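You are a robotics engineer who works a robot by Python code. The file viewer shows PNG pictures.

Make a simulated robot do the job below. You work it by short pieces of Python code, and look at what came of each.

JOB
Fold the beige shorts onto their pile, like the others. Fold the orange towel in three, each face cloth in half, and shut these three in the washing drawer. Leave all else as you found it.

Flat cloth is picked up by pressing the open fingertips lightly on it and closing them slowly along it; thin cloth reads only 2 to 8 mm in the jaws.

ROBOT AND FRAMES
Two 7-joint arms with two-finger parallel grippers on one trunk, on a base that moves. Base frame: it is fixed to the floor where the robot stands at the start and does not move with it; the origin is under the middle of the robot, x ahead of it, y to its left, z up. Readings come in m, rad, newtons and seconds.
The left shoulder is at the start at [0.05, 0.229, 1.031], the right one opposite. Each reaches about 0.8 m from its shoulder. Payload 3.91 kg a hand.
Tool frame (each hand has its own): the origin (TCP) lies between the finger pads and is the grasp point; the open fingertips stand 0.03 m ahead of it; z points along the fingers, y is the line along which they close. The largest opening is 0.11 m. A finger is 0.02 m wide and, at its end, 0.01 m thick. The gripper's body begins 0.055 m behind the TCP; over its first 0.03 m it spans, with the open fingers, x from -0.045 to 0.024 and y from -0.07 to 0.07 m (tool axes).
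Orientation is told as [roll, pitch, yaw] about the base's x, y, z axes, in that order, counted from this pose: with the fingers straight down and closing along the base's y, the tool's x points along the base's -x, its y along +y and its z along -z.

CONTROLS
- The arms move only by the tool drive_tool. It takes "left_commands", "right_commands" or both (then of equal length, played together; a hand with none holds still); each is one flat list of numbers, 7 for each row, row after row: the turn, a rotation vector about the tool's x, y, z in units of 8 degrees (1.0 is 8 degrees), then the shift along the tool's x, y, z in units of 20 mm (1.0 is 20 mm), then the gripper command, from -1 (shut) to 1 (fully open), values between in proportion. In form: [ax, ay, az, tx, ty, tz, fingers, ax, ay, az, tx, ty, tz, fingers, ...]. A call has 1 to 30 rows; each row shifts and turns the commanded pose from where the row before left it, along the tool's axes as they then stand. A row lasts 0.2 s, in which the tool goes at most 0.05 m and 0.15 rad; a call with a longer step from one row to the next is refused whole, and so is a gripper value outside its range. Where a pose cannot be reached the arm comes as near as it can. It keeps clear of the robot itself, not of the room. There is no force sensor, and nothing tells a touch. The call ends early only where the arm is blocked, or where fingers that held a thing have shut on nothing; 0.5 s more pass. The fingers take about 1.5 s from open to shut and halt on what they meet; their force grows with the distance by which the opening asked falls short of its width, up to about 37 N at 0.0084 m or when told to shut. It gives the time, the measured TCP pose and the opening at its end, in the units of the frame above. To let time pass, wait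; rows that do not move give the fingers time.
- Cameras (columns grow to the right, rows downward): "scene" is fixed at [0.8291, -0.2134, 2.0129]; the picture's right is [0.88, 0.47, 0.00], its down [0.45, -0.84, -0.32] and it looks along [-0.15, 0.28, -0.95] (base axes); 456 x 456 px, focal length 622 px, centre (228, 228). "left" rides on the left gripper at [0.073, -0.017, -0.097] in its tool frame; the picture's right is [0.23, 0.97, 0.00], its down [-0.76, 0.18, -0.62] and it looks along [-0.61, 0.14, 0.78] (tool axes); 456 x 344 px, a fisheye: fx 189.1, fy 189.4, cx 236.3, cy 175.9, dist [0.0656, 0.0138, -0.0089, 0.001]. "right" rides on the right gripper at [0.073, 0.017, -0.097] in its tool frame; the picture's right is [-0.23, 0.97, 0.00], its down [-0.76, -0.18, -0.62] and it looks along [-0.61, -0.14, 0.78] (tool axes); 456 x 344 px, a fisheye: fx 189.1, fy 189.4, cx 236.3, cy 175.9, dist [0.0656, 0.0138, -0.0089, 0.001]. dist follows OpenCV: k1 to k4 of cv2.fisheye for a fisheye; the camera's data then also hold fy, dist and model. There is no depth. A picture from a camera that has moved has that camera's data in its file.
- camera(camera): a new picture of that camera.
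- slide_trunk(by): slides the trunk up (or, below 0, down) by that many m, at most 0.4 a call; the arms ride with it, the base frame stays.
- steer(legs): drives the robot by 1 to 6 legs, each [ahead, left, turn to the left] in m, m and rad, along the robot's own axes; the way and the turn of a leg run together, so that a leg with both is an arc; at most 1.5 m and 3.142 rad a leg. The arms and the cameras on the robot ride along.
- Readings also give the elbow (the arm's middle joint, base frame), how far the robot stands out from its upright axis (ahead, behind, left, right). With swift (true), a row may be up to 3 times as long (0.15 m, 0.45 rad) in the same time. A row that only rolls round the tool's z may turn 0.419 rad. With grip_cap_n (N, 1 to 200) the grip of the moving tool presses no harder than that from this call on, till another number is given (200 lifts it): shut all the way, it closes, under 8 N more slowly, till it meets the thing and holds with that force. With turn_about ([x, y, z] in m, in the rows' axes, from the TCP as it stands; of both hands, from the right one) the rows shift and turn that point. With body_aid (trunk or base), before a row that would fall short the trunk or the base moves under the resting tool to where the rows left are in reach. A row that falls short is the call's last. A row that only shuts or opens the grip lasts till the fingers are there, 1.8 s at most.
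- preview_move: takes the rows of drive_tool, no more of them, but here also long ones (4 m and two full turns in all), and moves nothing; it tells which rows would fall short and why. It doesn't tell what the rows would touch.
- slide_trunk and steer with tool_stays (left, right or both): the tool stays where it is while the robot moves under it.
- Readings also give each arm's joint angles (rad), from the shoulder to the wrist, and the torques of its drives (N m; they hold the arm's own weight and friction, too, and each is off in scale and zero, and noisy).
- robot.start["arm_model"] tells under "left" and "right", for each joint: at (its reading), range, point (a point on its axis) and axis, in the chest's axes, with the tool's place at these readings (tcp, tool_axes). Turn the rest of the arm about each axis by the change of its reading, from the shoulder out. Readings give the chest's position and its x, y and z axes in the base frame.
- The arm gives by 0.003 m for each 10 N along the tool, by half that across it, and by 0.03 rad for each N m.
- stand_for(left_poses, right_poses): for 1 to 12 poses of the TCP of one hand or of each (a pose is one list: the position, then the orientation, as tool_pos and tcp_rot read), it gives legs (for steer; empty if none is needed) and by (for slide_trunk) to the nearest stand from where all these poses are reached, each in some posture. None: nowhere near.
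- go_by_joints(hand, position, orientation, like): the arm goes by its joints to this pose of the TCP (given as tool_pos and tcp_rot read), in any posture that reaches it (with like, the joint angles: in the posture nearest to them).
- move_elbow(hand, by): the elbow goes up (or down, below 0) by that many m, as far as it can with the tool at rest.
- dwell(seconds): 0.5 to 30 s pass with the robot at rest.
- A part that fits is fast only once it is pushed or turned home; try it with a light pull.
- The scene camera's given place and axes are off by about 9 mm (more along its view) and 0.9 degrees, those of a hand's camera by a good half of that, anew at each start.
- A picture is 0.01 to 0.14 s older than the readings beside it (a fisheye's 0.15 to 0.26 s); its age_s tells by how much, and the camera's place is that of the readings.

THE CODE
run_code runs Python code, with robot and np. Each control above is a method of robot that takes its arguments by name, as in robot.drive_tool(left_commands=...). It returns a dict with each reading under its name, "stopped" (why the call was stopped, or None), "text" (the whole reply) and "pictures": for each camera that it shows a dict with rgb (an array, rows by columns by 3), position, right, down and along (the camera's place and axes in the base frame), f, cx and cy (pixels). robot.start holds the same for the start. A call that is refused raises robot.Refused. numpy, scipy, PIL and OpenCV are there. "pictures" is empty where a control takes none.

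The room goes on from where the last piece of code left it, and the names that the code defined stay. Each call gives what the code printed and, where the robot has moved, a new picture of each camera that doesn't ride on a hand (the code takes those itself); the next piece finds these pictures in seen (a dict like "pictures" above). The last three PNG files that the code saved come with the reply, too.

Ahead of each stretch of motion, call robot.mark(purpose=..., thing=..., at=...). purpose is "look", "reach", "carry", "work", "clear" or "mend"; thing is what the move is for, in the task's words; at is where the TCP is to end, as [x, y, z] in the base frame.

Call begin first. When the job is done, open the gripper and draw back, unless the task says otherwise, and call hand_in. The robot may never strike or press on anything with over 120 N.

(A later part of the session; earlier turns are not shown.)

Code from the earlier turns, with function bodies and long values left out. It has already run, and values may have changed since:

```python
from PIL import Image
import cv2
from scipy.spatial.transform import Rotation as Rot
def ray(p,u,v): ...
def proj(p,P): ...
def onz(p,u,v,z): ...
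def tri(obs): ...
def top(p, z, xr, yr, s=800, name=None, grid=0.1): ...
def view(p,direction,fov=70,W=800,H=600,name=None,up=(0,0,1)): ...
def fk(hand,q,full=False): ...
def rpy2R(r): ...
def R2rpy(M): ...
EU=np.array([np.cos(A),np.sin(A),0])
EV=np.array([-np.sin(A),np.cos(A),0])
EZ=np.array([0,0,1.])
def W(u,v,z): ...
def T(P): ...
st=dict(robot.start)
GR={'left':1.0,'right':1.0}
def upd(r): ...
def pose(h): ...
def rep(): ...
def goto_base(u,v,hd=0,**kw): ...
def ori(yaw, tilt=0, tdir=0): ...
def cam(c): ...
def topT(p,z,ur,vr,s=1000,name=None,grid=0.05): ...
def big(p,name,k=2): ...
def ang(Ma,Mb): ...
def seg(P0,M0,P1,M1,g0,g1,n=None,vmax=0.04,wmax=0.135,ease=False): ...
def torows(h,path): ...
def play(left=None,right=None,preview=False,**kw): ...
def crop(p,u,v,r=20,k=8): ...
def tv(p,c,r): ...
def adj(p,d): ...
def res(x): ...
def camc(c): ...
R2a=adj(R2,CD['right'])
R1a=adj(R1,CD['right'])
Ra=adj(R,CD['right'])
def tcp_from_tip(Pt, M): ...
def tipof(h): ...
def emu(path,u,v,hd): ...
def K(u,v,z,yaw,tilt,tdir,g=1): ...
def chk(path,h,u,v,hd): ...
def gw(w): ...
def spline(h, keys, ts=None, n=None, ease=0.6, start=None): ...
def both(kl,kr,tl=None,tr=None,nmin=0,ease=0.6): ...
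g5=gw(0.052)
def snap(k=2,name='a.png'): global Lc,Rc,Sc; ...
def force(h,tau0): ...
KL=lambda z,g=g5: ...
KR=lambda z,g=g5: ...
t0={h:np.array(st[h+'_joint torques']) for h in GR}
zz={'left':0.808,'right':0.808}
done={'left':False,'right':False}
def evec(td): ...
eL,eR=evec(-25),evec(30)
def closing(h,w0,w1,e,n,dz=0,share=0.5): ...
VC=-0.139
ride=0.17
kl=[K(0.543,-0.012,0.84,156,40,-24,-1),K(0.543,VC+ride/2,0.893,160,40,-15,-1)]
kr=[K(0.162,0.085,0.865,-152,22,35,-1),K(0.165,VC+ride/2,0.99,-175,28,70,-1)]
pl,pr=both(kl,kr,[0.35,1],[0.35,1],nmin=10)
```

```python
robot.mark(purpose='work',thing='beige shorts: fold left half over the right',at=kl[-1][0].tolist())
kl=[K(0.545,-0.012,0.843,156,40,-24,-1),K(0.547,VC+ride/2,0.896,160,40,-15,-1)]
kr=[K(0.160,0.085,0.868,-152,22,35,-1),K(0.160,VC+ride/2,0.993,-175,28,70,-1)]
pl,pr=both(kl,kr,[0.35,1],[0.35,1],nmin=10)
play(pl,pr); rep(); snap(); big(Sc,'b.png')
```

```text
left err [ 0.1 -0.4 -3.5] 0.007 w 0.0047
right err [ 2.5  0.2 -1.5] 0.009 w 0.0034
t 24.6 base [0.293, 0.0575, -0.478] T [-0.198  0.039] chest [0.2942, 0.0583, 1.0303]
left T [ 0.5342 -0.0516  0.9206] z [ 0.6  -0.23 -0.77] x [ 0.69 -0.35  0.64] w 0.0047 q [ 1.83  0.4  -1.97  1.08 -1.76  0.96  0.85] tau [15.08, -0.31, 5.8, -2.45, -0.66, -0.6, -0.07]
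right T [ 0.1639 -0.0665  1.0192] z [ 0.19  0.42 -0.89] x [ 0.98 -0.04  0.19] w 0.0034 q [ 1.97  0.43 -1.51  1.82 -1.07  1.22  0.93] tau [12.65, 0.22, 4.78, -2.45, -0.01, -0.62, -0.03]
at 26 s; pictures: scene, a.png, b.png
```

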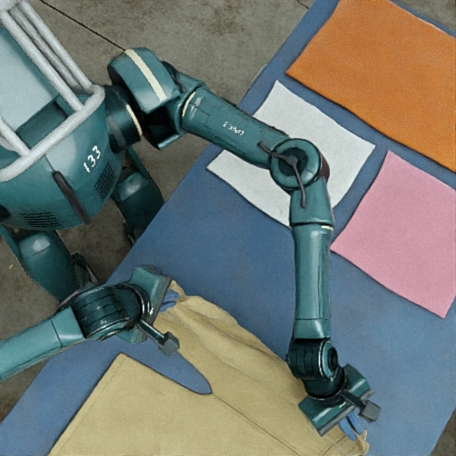

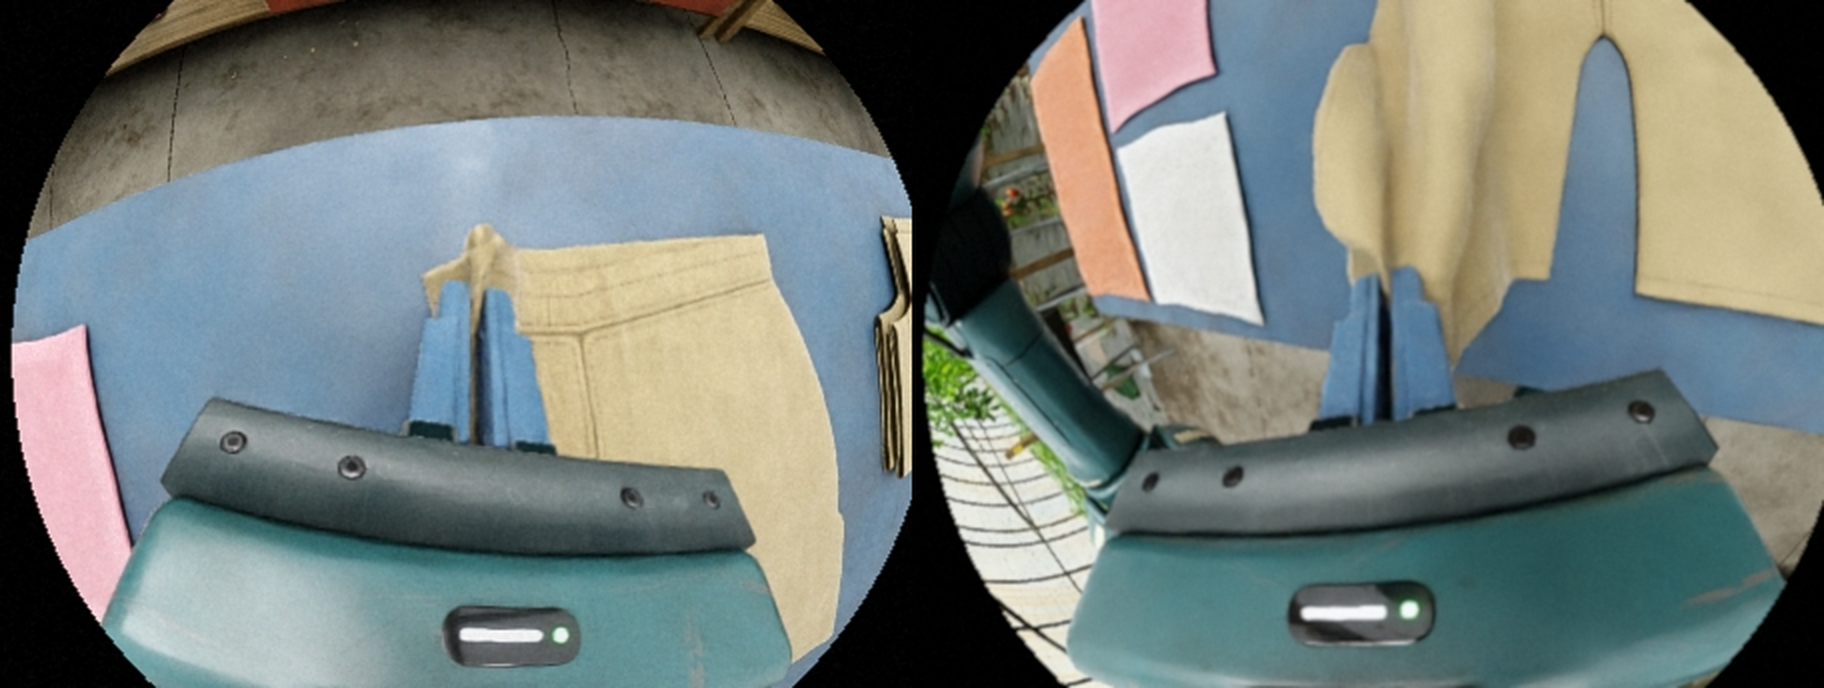

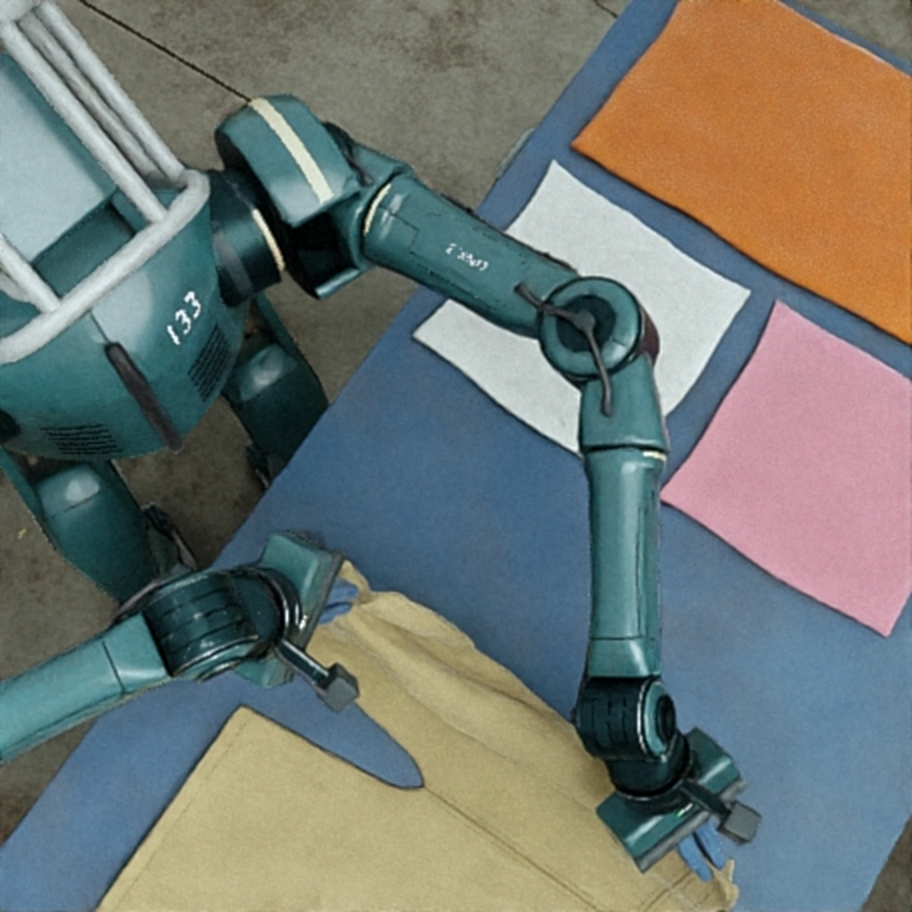

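```python
robot.mark(purpose='work',thing='beige shorts: fold left half over the right',at=(pose('left')[0]-ride*EV).tolist())
goto_base(-0.198,0.039-ride,np.radians(-22.1)); rep()
for h in GR: print(h,T(tipof(h)).round(4))
snap(); big(Sc,'b.png')
kl=[K(0.548,-0.255,0.86,170,41,-8,-1),K(0.548,-0.276,0.82,178,42,-2,-1)]
kr=[K(0.160,-0.32,0.915,-190,20,70,-1),K(0.158,-0.385,0.825,-205,12,60,-1)]
pl,pr=both(kl,kr,[0.55,1],[0.55,1],nmin=12); print(len(pl))
r=play(pl,pr,preview=True)
```

```text
t 27.6 base [0.2788, -0.1063, -0.479] T [-0.198 -0.125] chest [0.2795, -0.1084, 1.0305]
left T [ 0.535  -0.2187  0.9209] z [ 0.6  -0.22 -0.77] x [ 0.69 -0.34  0.64] w 0.0047 q [ 1.83  0.4  -1.97  1.07 -1.76  0.96  0.86] tau [15.61, -0.58, 6.03, -2.48, -0.56, -0.61, -0.1]
right T [ 0.1645 -0.2339  1.0187] z [ 0.19  0.42 -0.89] x [ 0.98 -0.04  0.19] w 0.0034 q [ 1.97  0.43 -1.52  1.82 -1.07  1.22  0.93] tau [12.89, -0.23, 5.01, -2.62, 0.14, -0.51, -0.03]
left [ 0.5477 -0.2215  0.8927]
right [ 0.163  -0.2212  0.9909]
12
every row is in reach
at 29 s; pictures: scene, a.png, b.png
```

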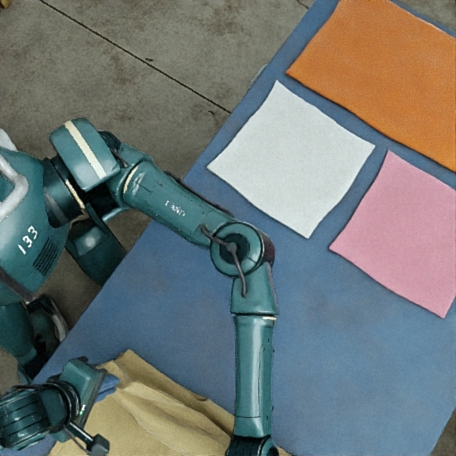

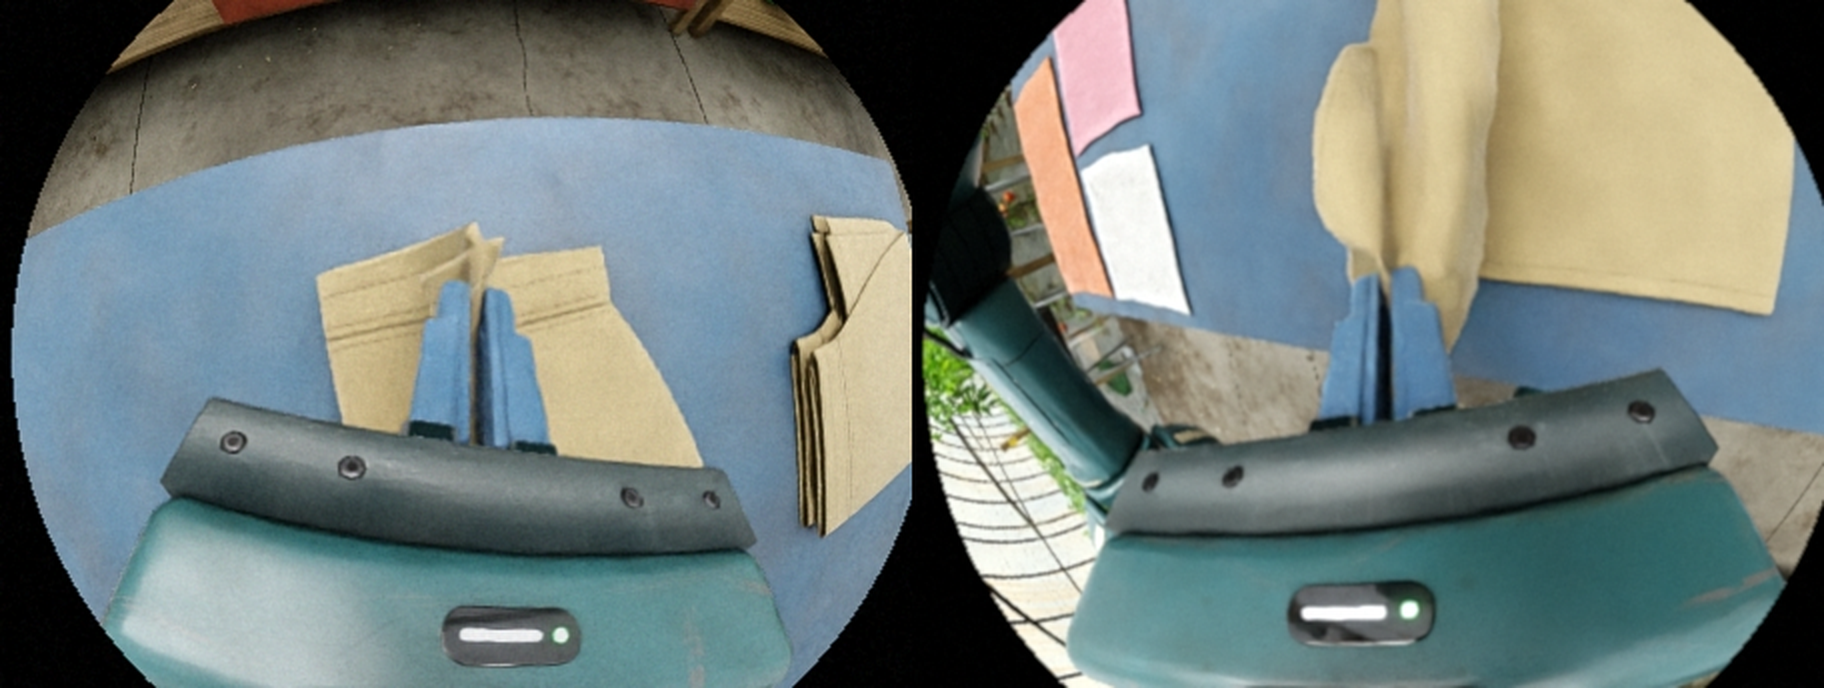

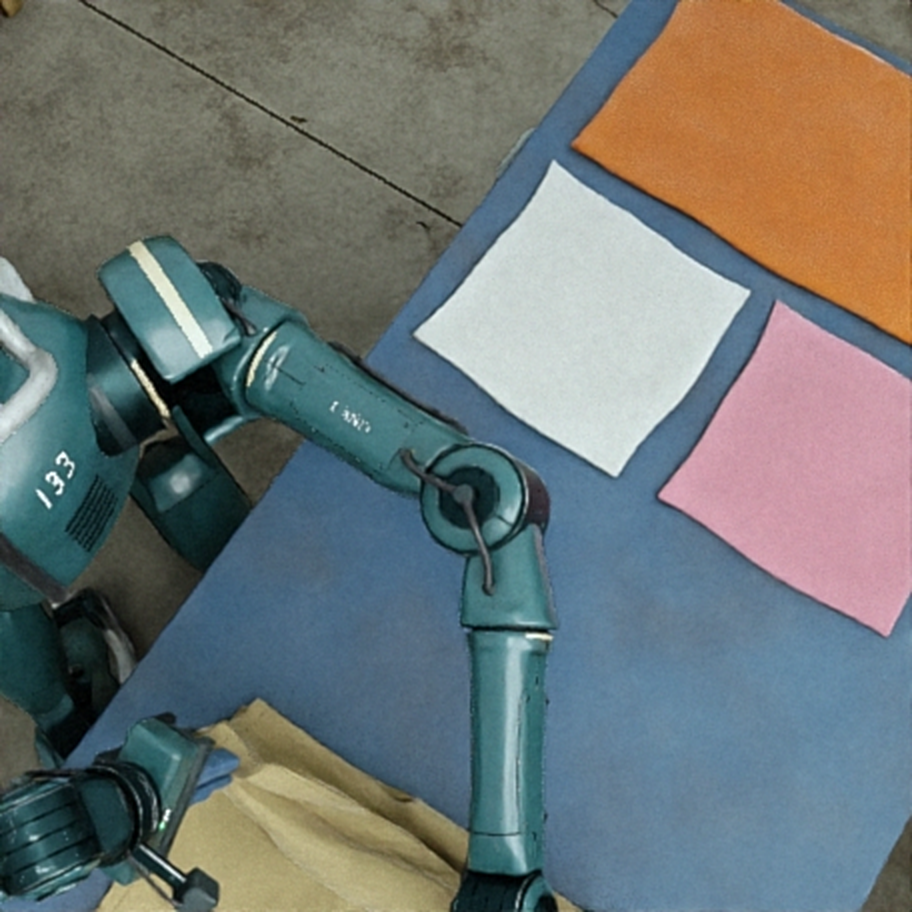

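```python
wr=T(onz(Lc,300.5,123.5,0.803)); hr=T(onz(Rc,(1774-912)/2,157,0.803)); print(wr.round(3),hr.round(3),T(onz(Lc,158,137,0.806)).round(3))
# pinch offsets from the corners, mirrored
fu,fv=wr[0]-(0.589-0.5433),wr[1]+(0.066-0.0017); nu,nv=hr[0]+(0.1608-0.111),hr[1]+(0.177-0.1129); print(fu,fv,nu,nv)
kl=[K(fu+0.002,fv+0.022,0.86,170,41,-8,-1),K(fu+0.002,fv,0.818,178,42,-2,-1)]
kr=[K(nu,nv+0.065,0.915,-190,20,70,-1),K(nu-0.002,nv,0.822,-205,12,60,-1)]
pl,pr=both(kl,kr,[0.55,1],[0.55,1],nmin=12)
robot.mark(purpose='work',thing='beige shorts: lay left half on the right',at=kl[-1][0].tolist())
play(pl,pr); rep(); snap(); big(Sc,'b.png')
```

```text
[ 0.591 -0.329  0.803] [ 0.109 -0.46   0.803] [ 0.598 -0.134  0.806]
0.5453359275731453 -0.26472070822407257 0.15914451813029423 -0.39548241617111524
left err [-0.7 -0.8 -0.1] 0.005 w 0.0047
right err [ 0.1 -1.  -0.7] 0.005 w 0.0034
t 31.9 base [0.2788, -0.1066, -0.479] T [-0.198 -0.125] chest [0.2796, -0.1089, 1.0302]
left T [ 0.5326 -0.2651  0.8455] z [ 0.66 -0.09 -0.74] x [ 0.74 -0.09  0.67] w 0.0047 q [ 1.68  0.16 -2.03  0.85 -1.91  0.98  1.28] tau [16.61, 0.7, 4.01, -3.04, -0.82, -0.2, -0.02]
right T [ 0.1547 -0.4021  0.8507] z [ 0.12  0.17 -0.98] x [ 0.86 -0.51  0.02] w 0.0034 q [ 1.82  0.74 -1.85  1.93 -1.38  1.2   1.19] tau [12.67, 0.13, 3.91, -0.52, 0.07, 0.29, -0.01]
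at 33 s; pictures: scene, a.png, b.png
```

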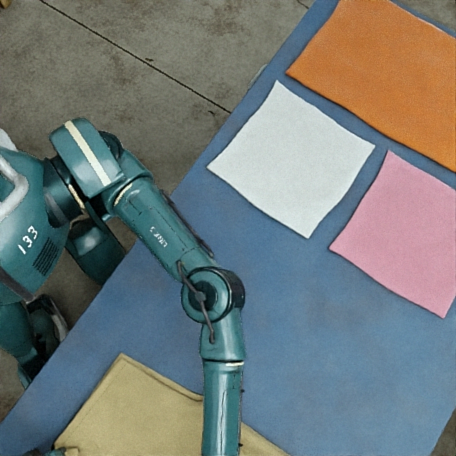

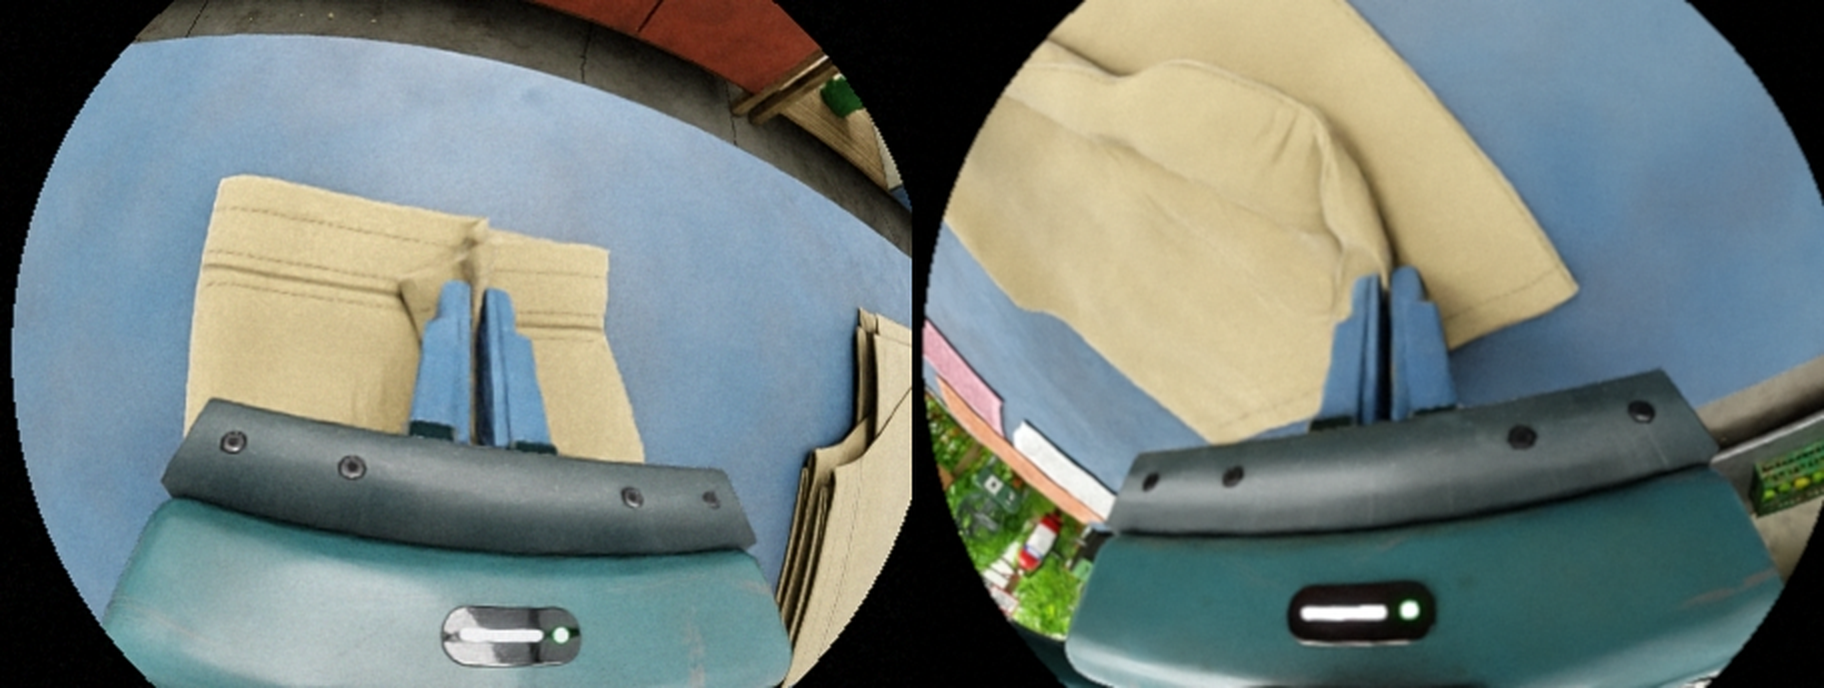

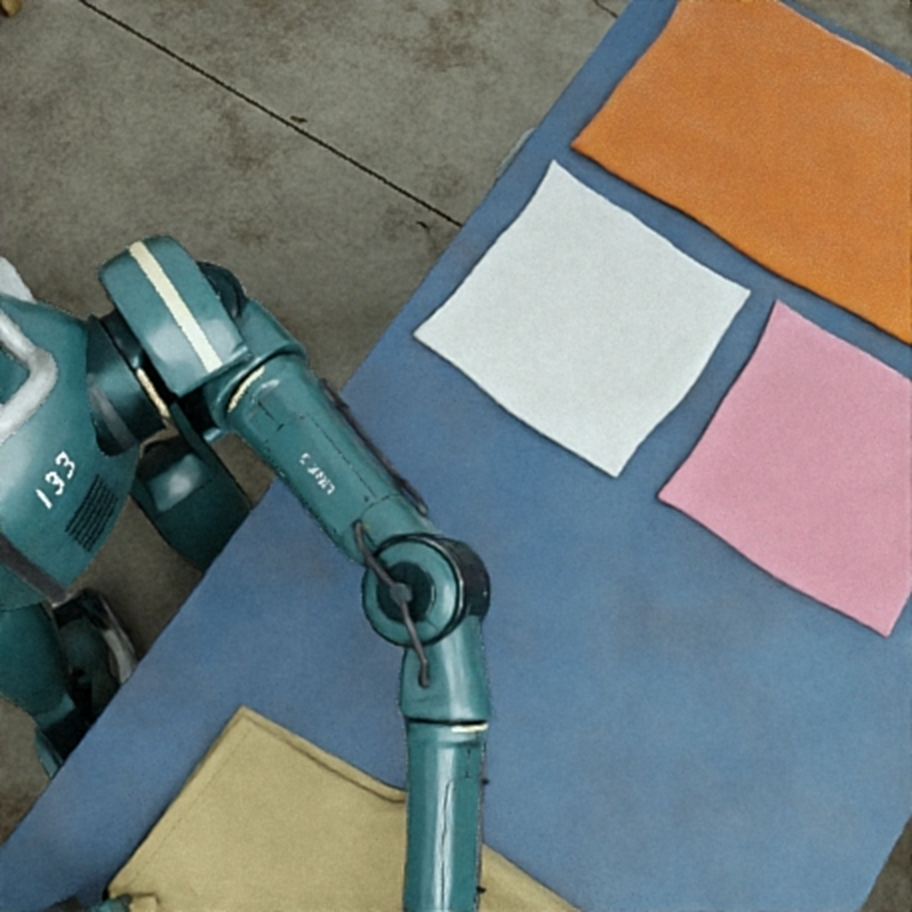

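```python
g4=gw(0.05)
kl=[K(fu+0.002,fv-0.012,0.817,178,42,-2,gw(0.03)),K(fu,fv-0.05,0.822,178,42,-2,g4),K(fu-0.06,fv-0.06,0.87,178,40,-2,g4),K(0.40,-0.22,0.95,175,30,-5,gw(0.08))]
kr=[K(nu-0.002,nv-0.012,0.819,-205,12,60,gw(0.03)),K(nu-0.002,nv-0.055,0.822,-200,12,50,g4),K(nu,nv-0.07,0.87,-195,15,30,g4),K(0.18,-0.44,0.95,-180,25,0,gw(0.08))]
pl,pr=both(kl,kr,[0.22,0.5,0.7,1],[0.22,0.5,0.7,1],nmin=15,ease=0.2)
robot.mark(purpose='clear',thing='beige shorts',at=kl[-1][0].tolist())
play(pl,pr); rep(); snap()
a=topT(Lc,0.806,(0.05,0.68),(-0.55,-0.05),s=1400); b=topT(Rc,0.806,(0.05,0.68),(-0.55,-0.05),s=1400)
Image.fromarray(np.hstack([a,b])).save('b.png')
```

```text
left err [-0.2 -1.2  0.4] 0.008 w 0.08
right err [0.5 0.9 0.4] 0.008 w 0.0798
t 36.3 base [0.2788, -0.1067, -0.479] T [-0.198 -0.125] chest [0.2796, -0.1091, 1.0311]
left T [ 0.3919 -0.2205  0.9804] z [ 0.49 -0.08 -0.87] x [ 0.85 -0.15  0.5 ] w 0.08 q [ 2.05  0.45 -1.89  1.52 -1.66  1.38  1.36] tau [12.0, -1.34, 6.18, -3.04, -0.44, -0.07, -0.14]
right T [ 0.175  -0.4391  0.981 ] z [ 0.42 -0.05 -0.91] x [ 0.9  -0.08  0.42] w 0.0798 q [ 2.06  0.82 -1.74  2.   -1.51  1.31  0.8 ] tau [11.28, -1.89, 4.8, -2.6, -0.37, -0.43, -0.17]
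at 36 s; pictures: scene, a.png, b.png
```

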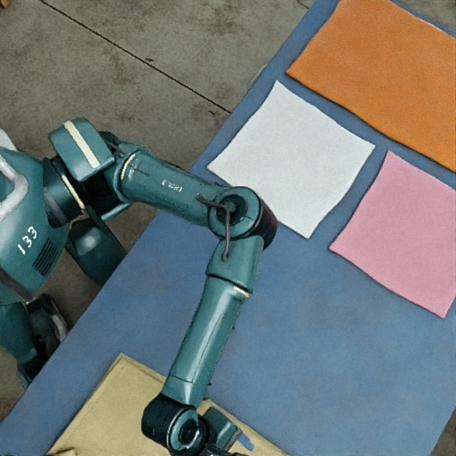

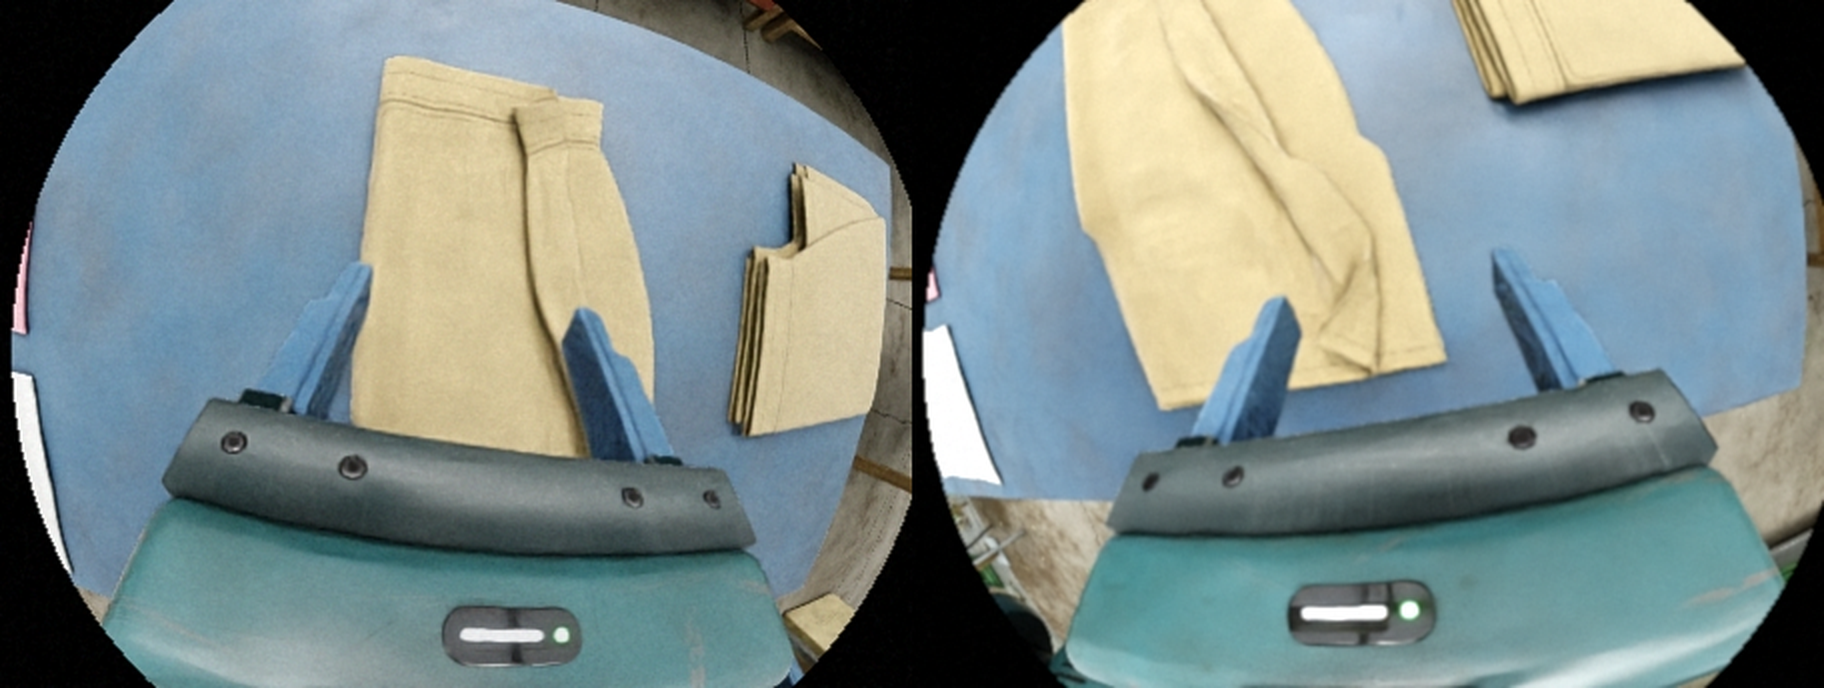

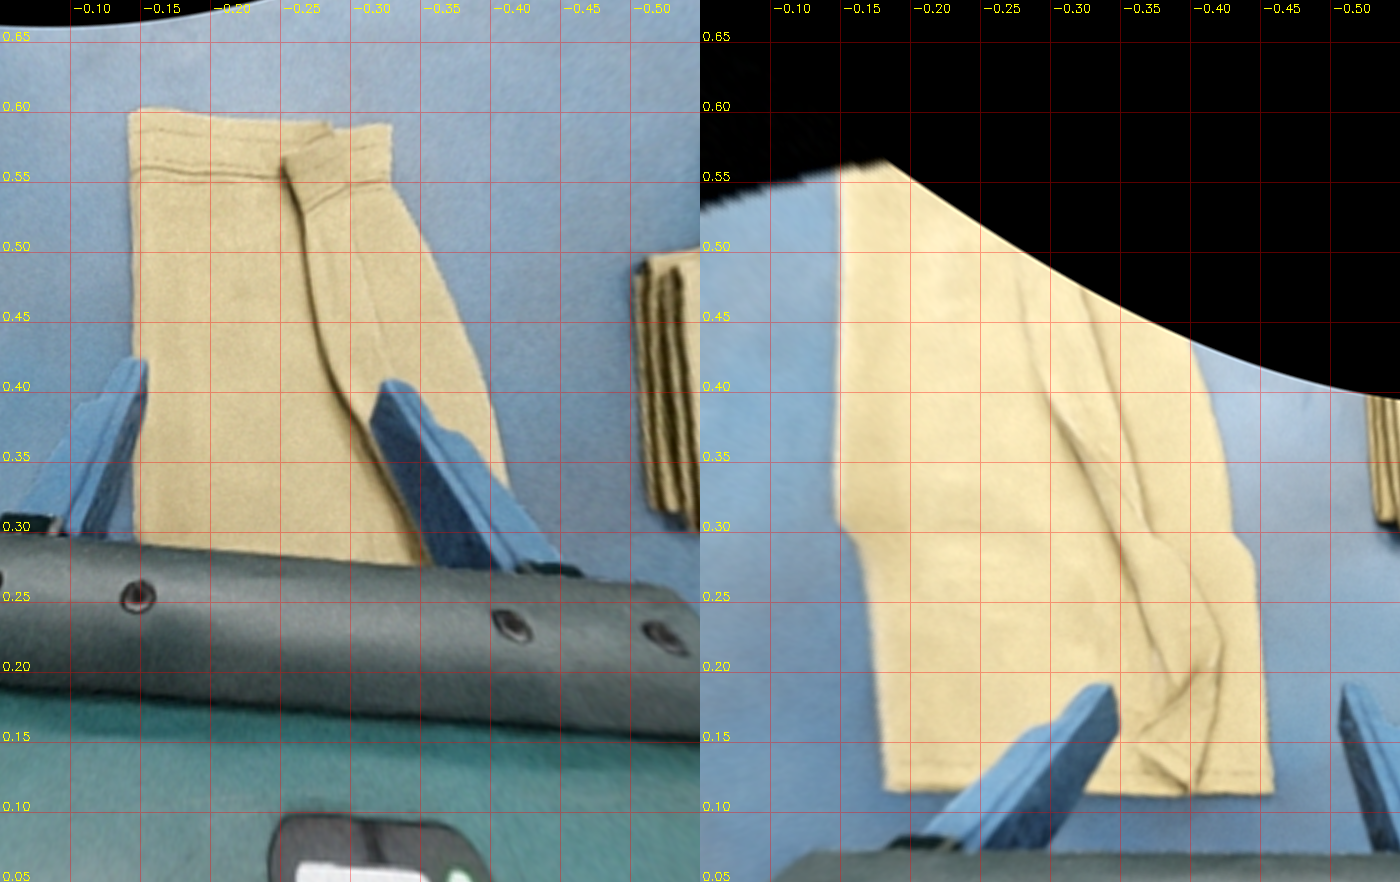

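```python
def enh(im,s=25,k=3.0):
    g=im.astype(np.float32); b=cv2.GaussianBlur(g,(0,0),s); return np.clip(0.75*b+(g-b)*k,0,255).astype(np.uint8)
a=topT(Lc,0.808,(0.26,0.62),(-0.46,-0.2),s=2600,grid=0.02); b=topT(Rc,0.808,(0.09,0.45),(-0.5,-0.24),s=2600,grid=0.02)
Image.fromarray(np.hstack([enh(a[:930],25,1.8),enh(b[:930],25,1.8)])).save('a.png')
im=Image.fromarray(np.hstack([Lc['rgb'][20:240,200:350],Rc['rgb'][0:220,110:280]])).resize((320*5,1100),Image.LANCZOS)
Image.fromarray(enh(np.array(im),30,1.8)).save('b.png')
```

```text
at 36 s; pictures: a.png, b.png
```

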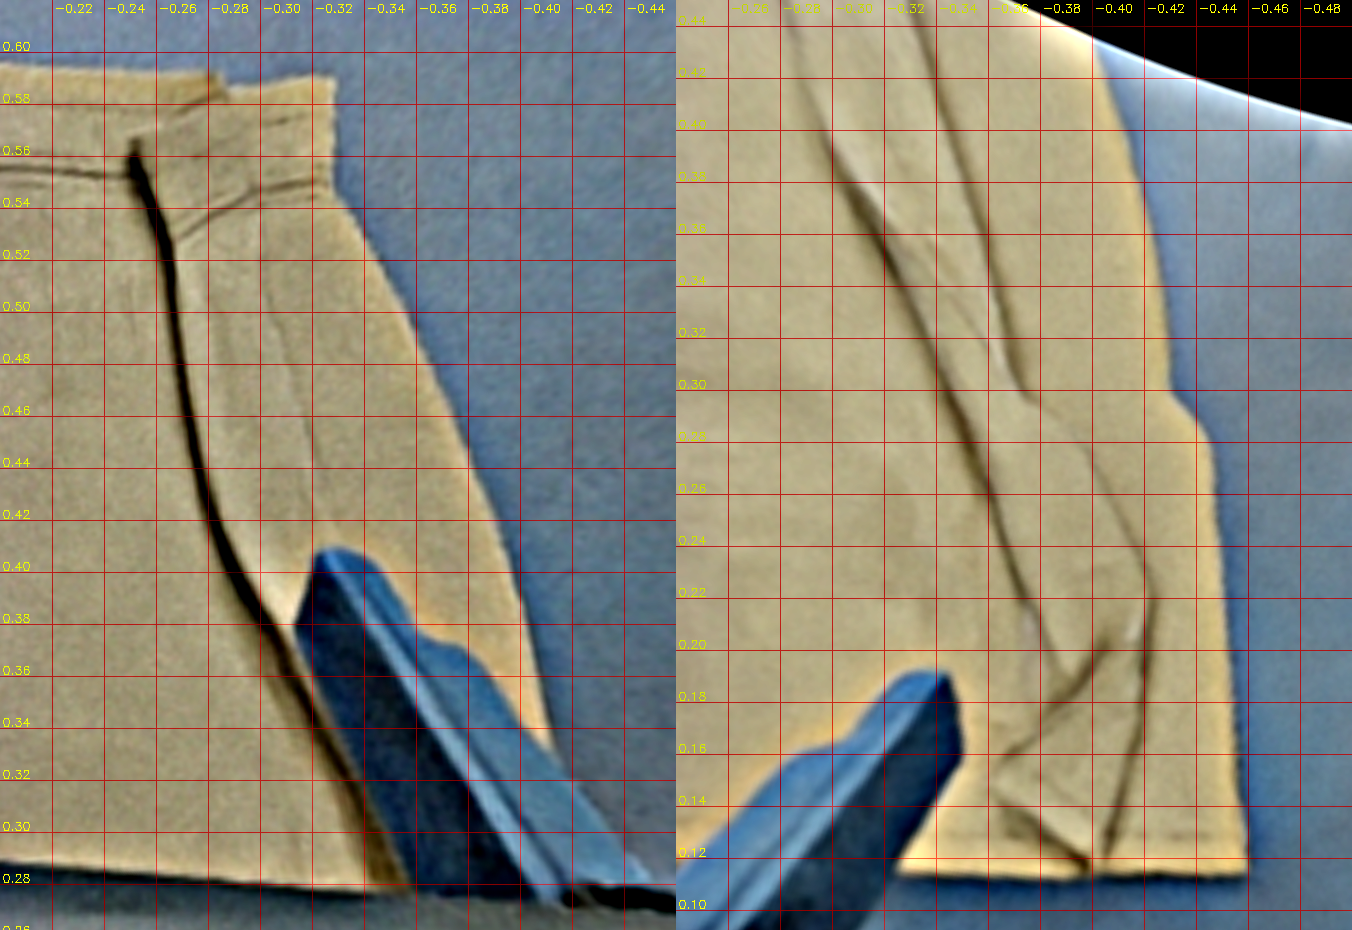

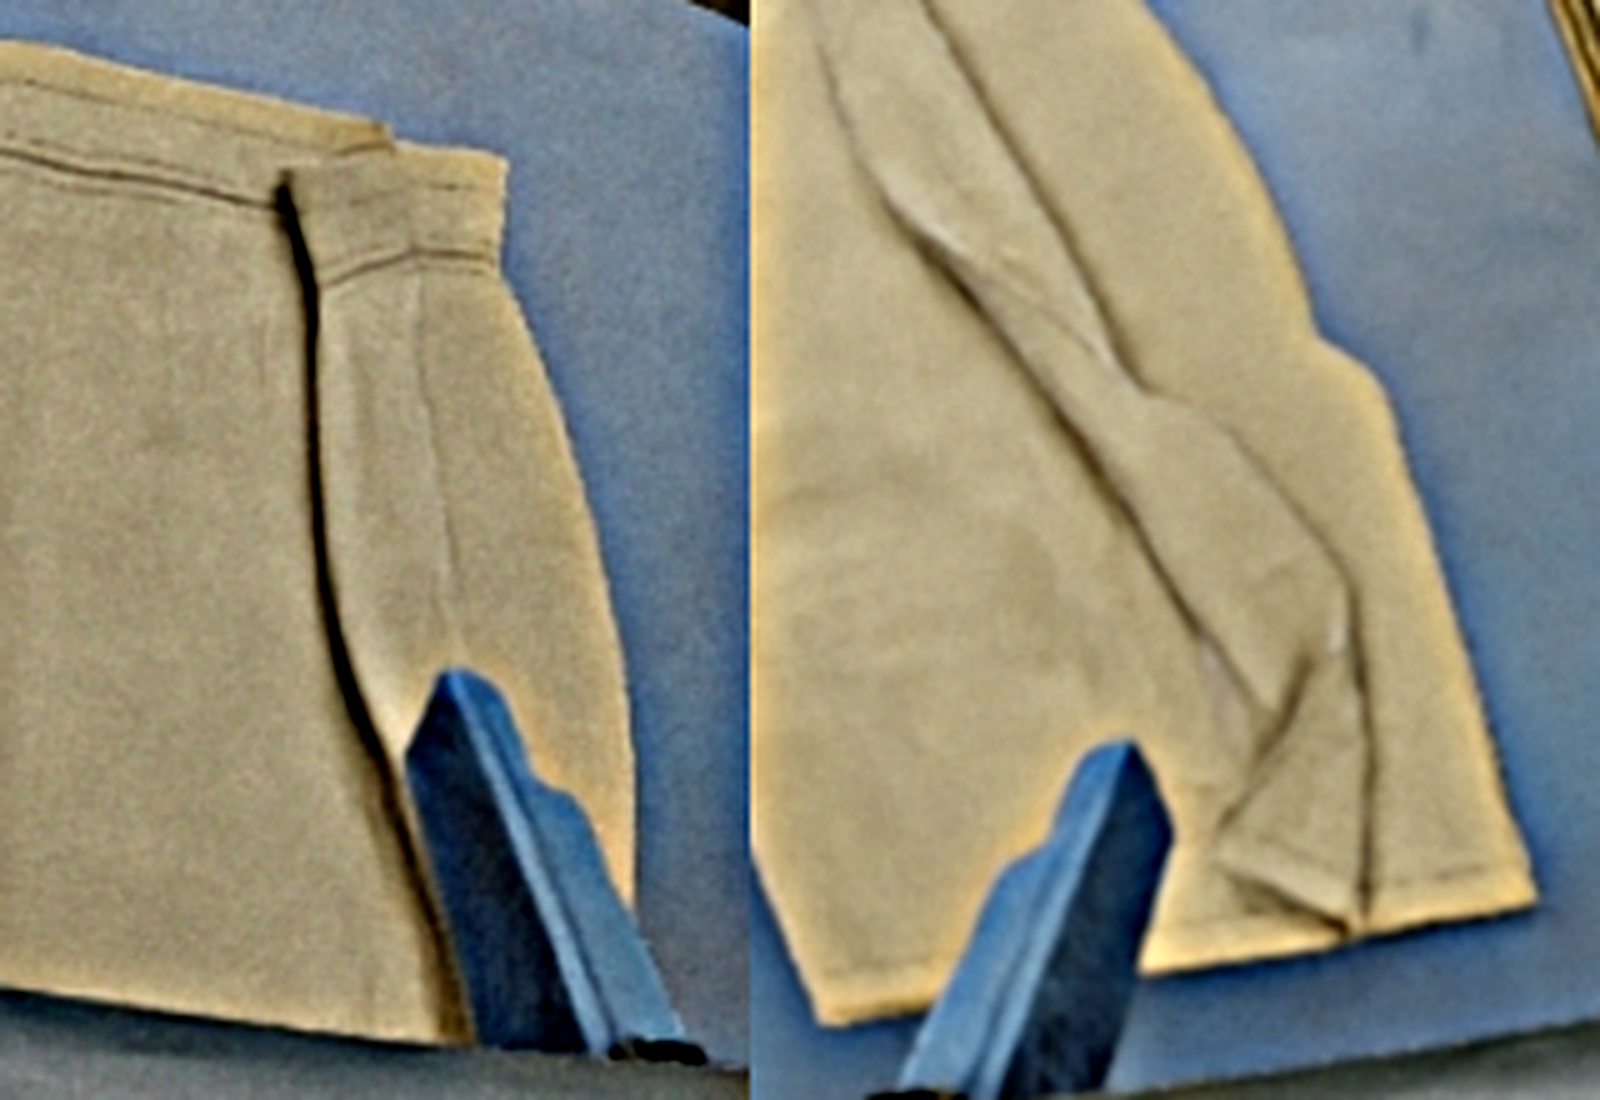

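```python
a=topT(Ra,0.0,(-1.0,1.4),(-2.4,0.0),s=330,grid=0.2); b=topT(R2a,0.0,(-1.0,1.4),(-2.4,0.0),s=330,grid=0.2)
Image.fromarray(np.hstack([a,b])).save('a.png')
a=topT(R1a,0.0,(-1.0,1.4),(-2.4,0.0),s=330,grid=0.2); b=topT(Rc,0.0,(-1.0,1.4),(-2.4,0.0),s=330,grid=0.2)
Image.fromarray(np.hstack([a,b])).save('b.png')
v1=view(Ra,W(-0.1,-1.6,0.5)-Ra['position'],75,800,600); v2=view(R1a,W(0.1,-1.6,0.5)-R1a['position'],75,800,600)
Image.fromarray(np.hstack([v1['rgb'],v2['rgb']])).save('c.png')
```

```text
at 36 s; pictures: a.png, b.png, c.png
```

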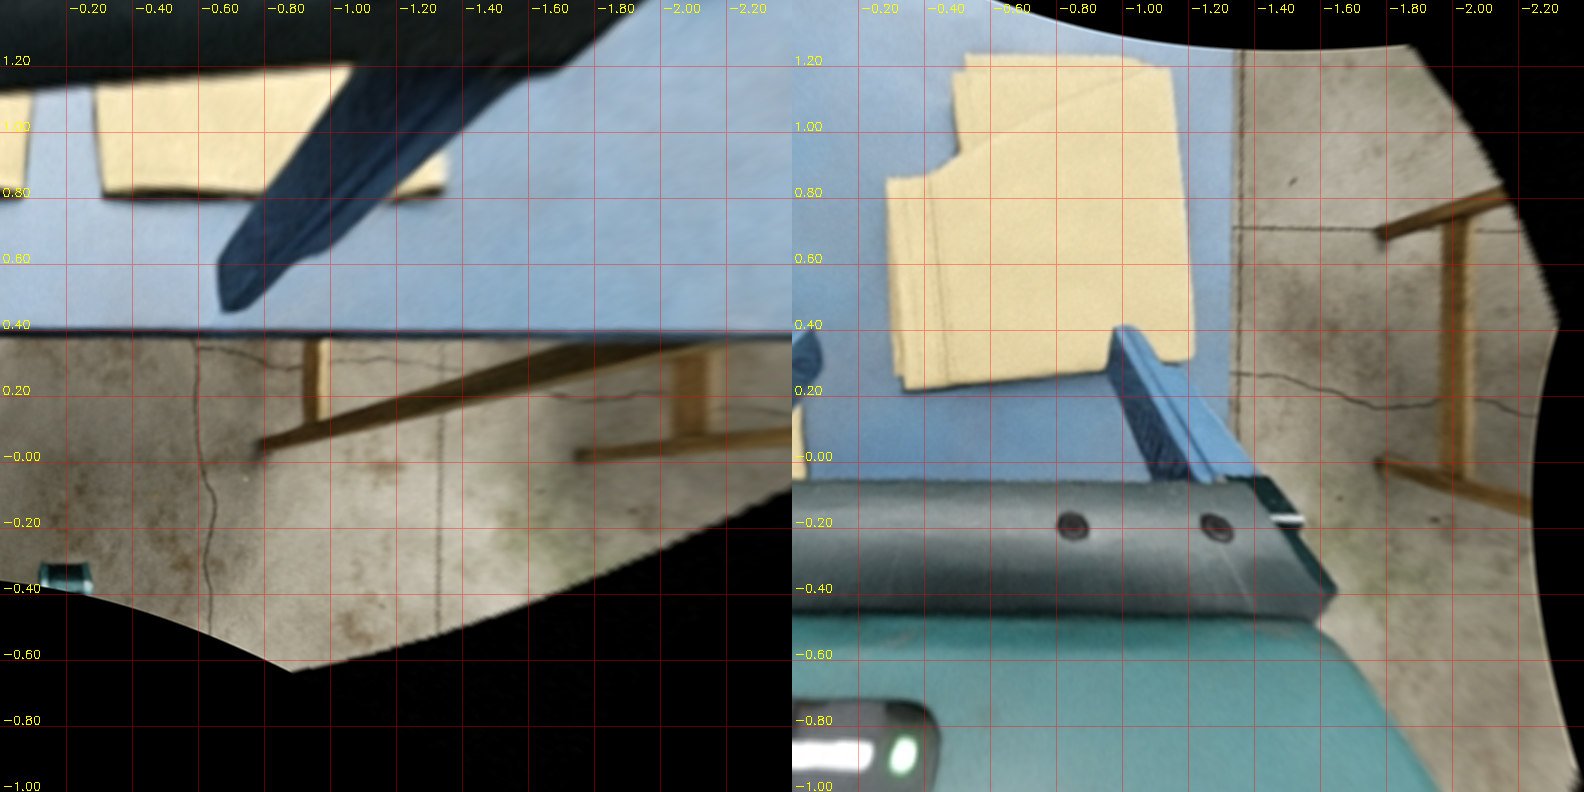

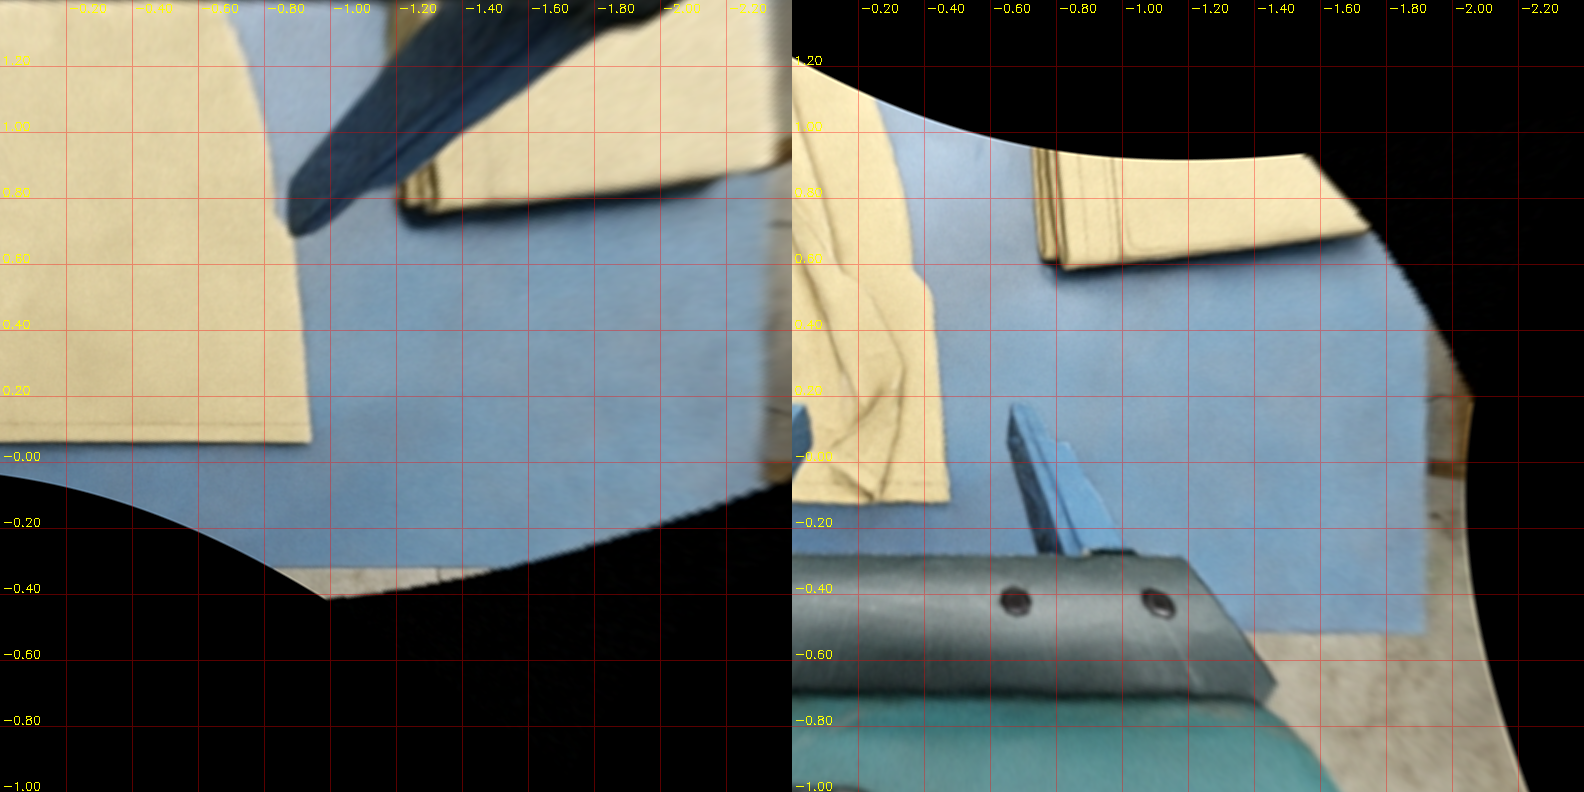

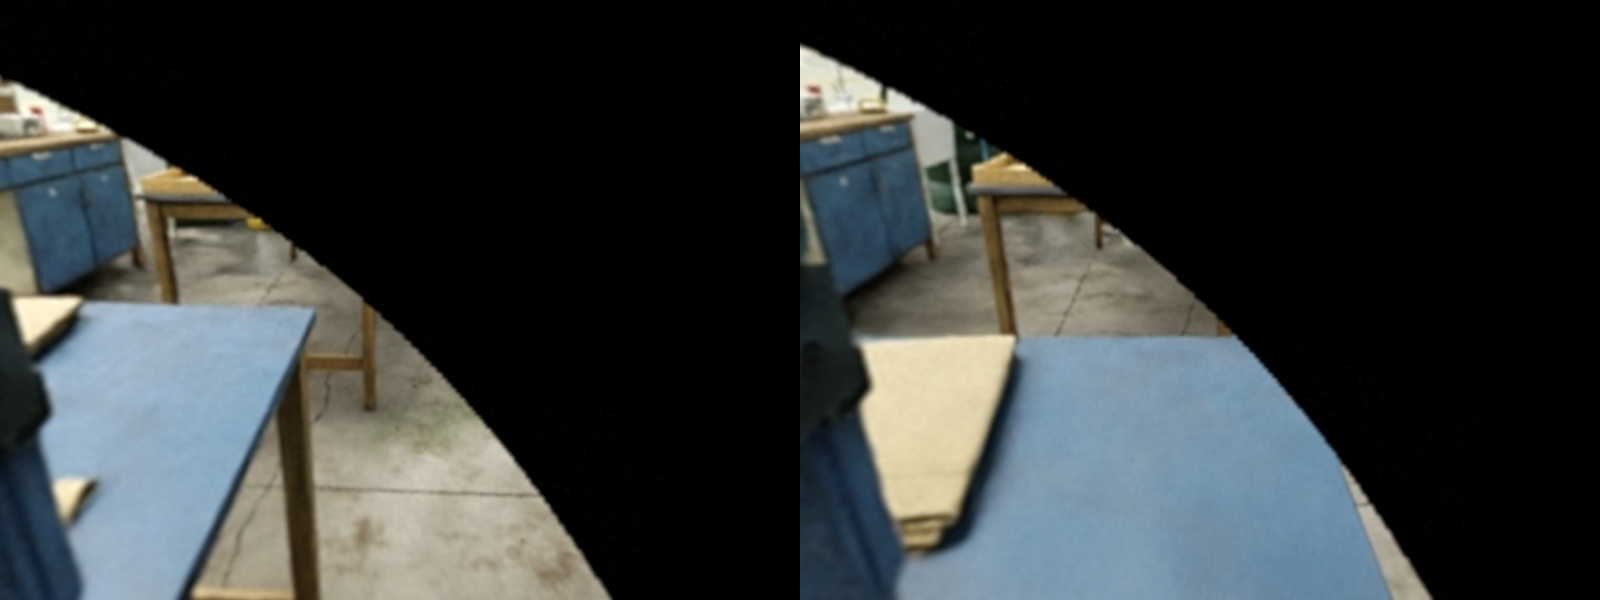

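```python
robot.mark(purpose='mend',thing='beige shorts: turned-back edge',at=W(0.275,-0.318,0.84).tolist())
goto_base(-0.19,-0.28,0); rep()
g8=gw(0.08)
kl=[K(0.36,-0.07,0.94,235,12,0,g8),K(0.335,-0.06,0.92,268,0,0,g8)]
kr=[K(0.275,-0.335,0.89,-225,8,0,g8),K(0.275,-0.318,0.818,-255,0,0,g8)]
pl,pr=both(kl,kr,[0.55,1],[0.68,1],ease=0.3); print(len(pl))
r=play(pl+[K(0.335,-0.17,0.80,270,0,0,g8)],pr+[K(0.335,-0.39,0.80,-270,0,0,g8)],preview=True)
```

```text
t 38.5 base [0.2741, -0.2635, -0.098] T [-0.188 -0.282] chest [0.2732, -0.263, 1.0312]
left T [ 0.3914 -0.1448  0.98  ] z [ 0.49  0.11 -0.87] x [0.85 0.18 0.5 ] w 0.08 q [ 2.05  0.45 -1.89  1.52 -1.66  1.38  1.36] tau [12.59, -1.26, 6.3, -2.77, -0.53, -0.13, -0.1]
right T [ 0.2729 -0.4294  0.9808] z [ 0.4   0.12 -0.91] x [0.87 0.27 0.42] w 0.0798 q [ 2.06  0.82 -1.74  2.   -1.51  1.31  0.8 ] tau [11.72, -1.98, 4.93, -2.08, -0.41, -0.32, -0.11]
14
every row is in reach
at 38 s; pictures: scene
```

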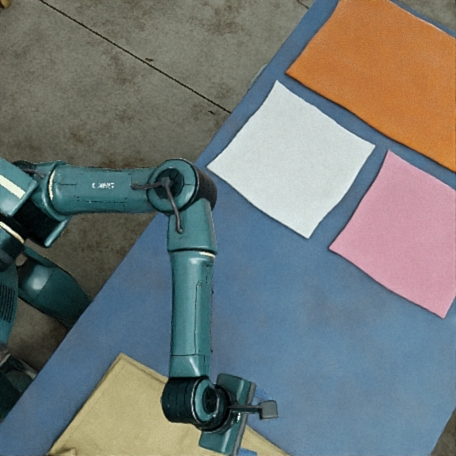

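```python
CMD={}
def touch(keys,z0,step=0.002,fmin=1.5,emin=0.001,nmax=7):
    # keys: hand -> function z -> key; hands are already at z0 in free air
    t0={h:np.array(st[h+'_joint torques']) for h in keys}; zz={h:(z0[h] if isinstance(z0,dict) else z0) for h in keys}; done={h:False for h in keys}
    for i in range(nmax):
        a={}
        for h in keys:
            if not done[h]:
                zz[h]-=step; P,M=pose(h); a[h]=[(P-EZ*step,M,GR[h])]
        if not a: break
        play(**a)
        for h in a:
            F=force(h,t0[h]); e=tipof(h)[2]-zz[h]; print('   ',h,round(zz[h],4),T(tipof(h)).round(4),F,round(e,4))
            if F[1]>fmin*2 or (e>emin and F[1]>fmin) or e>2.2*emin: done[h]=True
    return zz,t0
KB=lambda z:K(0.275,-0.318,z,-255,0,0,g8)
kr=[K(0.275,-0.335,0.89,-225,8,0,g8),KB(0.811)]
pl,pr=both(kl,kr,[0.55,1],[0.66,1],ease=0.4,nmin=15)
play(pl,pr); rep()
zz,t0=touch({'right':KB},0.811)
snap()
```

```text
left err [ 0.2  0.  -0.4] 0.005 w 0.08
right err [ 0.1 -0.2 -0.3] 0.005 w 0.0798
t 42.0 base [0.2742, -0.2639, -0.098] T [-0.188 -0.282] chest [0.2731, -0.2633, 1.0304]
left T [ 0.3352 -0.06    0.9496] z [-0.  0. -1.] x [0.13 0.99 0.  ] w 0.08 q [ 2.    0.66 -1.89  1.43 -1.23  1.58  2.25] tau [11.98, -2.51, 6.28, -2.41, -0.02, 0.05, -0.08]
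right T [ 0.2751 -0.3182  0.8407] z [ 0.  0. -1.] x [ 0.17 -0.99  0.  ] w 0.0798 q [ 1.83  0.3  -1.9   1.59 -1.33  1.32  2.53] tau [14.93, -0.27, 5.11, -1.58, -0.21, -0.01, -0.13]
right err [-0.2  0.   0.2] 0.001 w 0.0798
    right 0.809 [ 0.275  -0.3182  0.8089] (array([ 0. , -0.3,  1. ]), 0.9) -0.0001
right err [-0.1 -0.1  0.9] 0.002 w 0.0798
    right 0.807 [ 0.2749 -0.3183  0.8078] (array([-0.1, -0.6,  2.9]), 2.6) 0.0008
right err [0.  0.  1.5] 0.0 w 0.0798
    right 0.805 [ 0.2749 -0.3183  0.8073] (array([-0.5, -0.9,  5.8]), 5.3) 0.0023
at 44 s; pictures: scene, a.png
```

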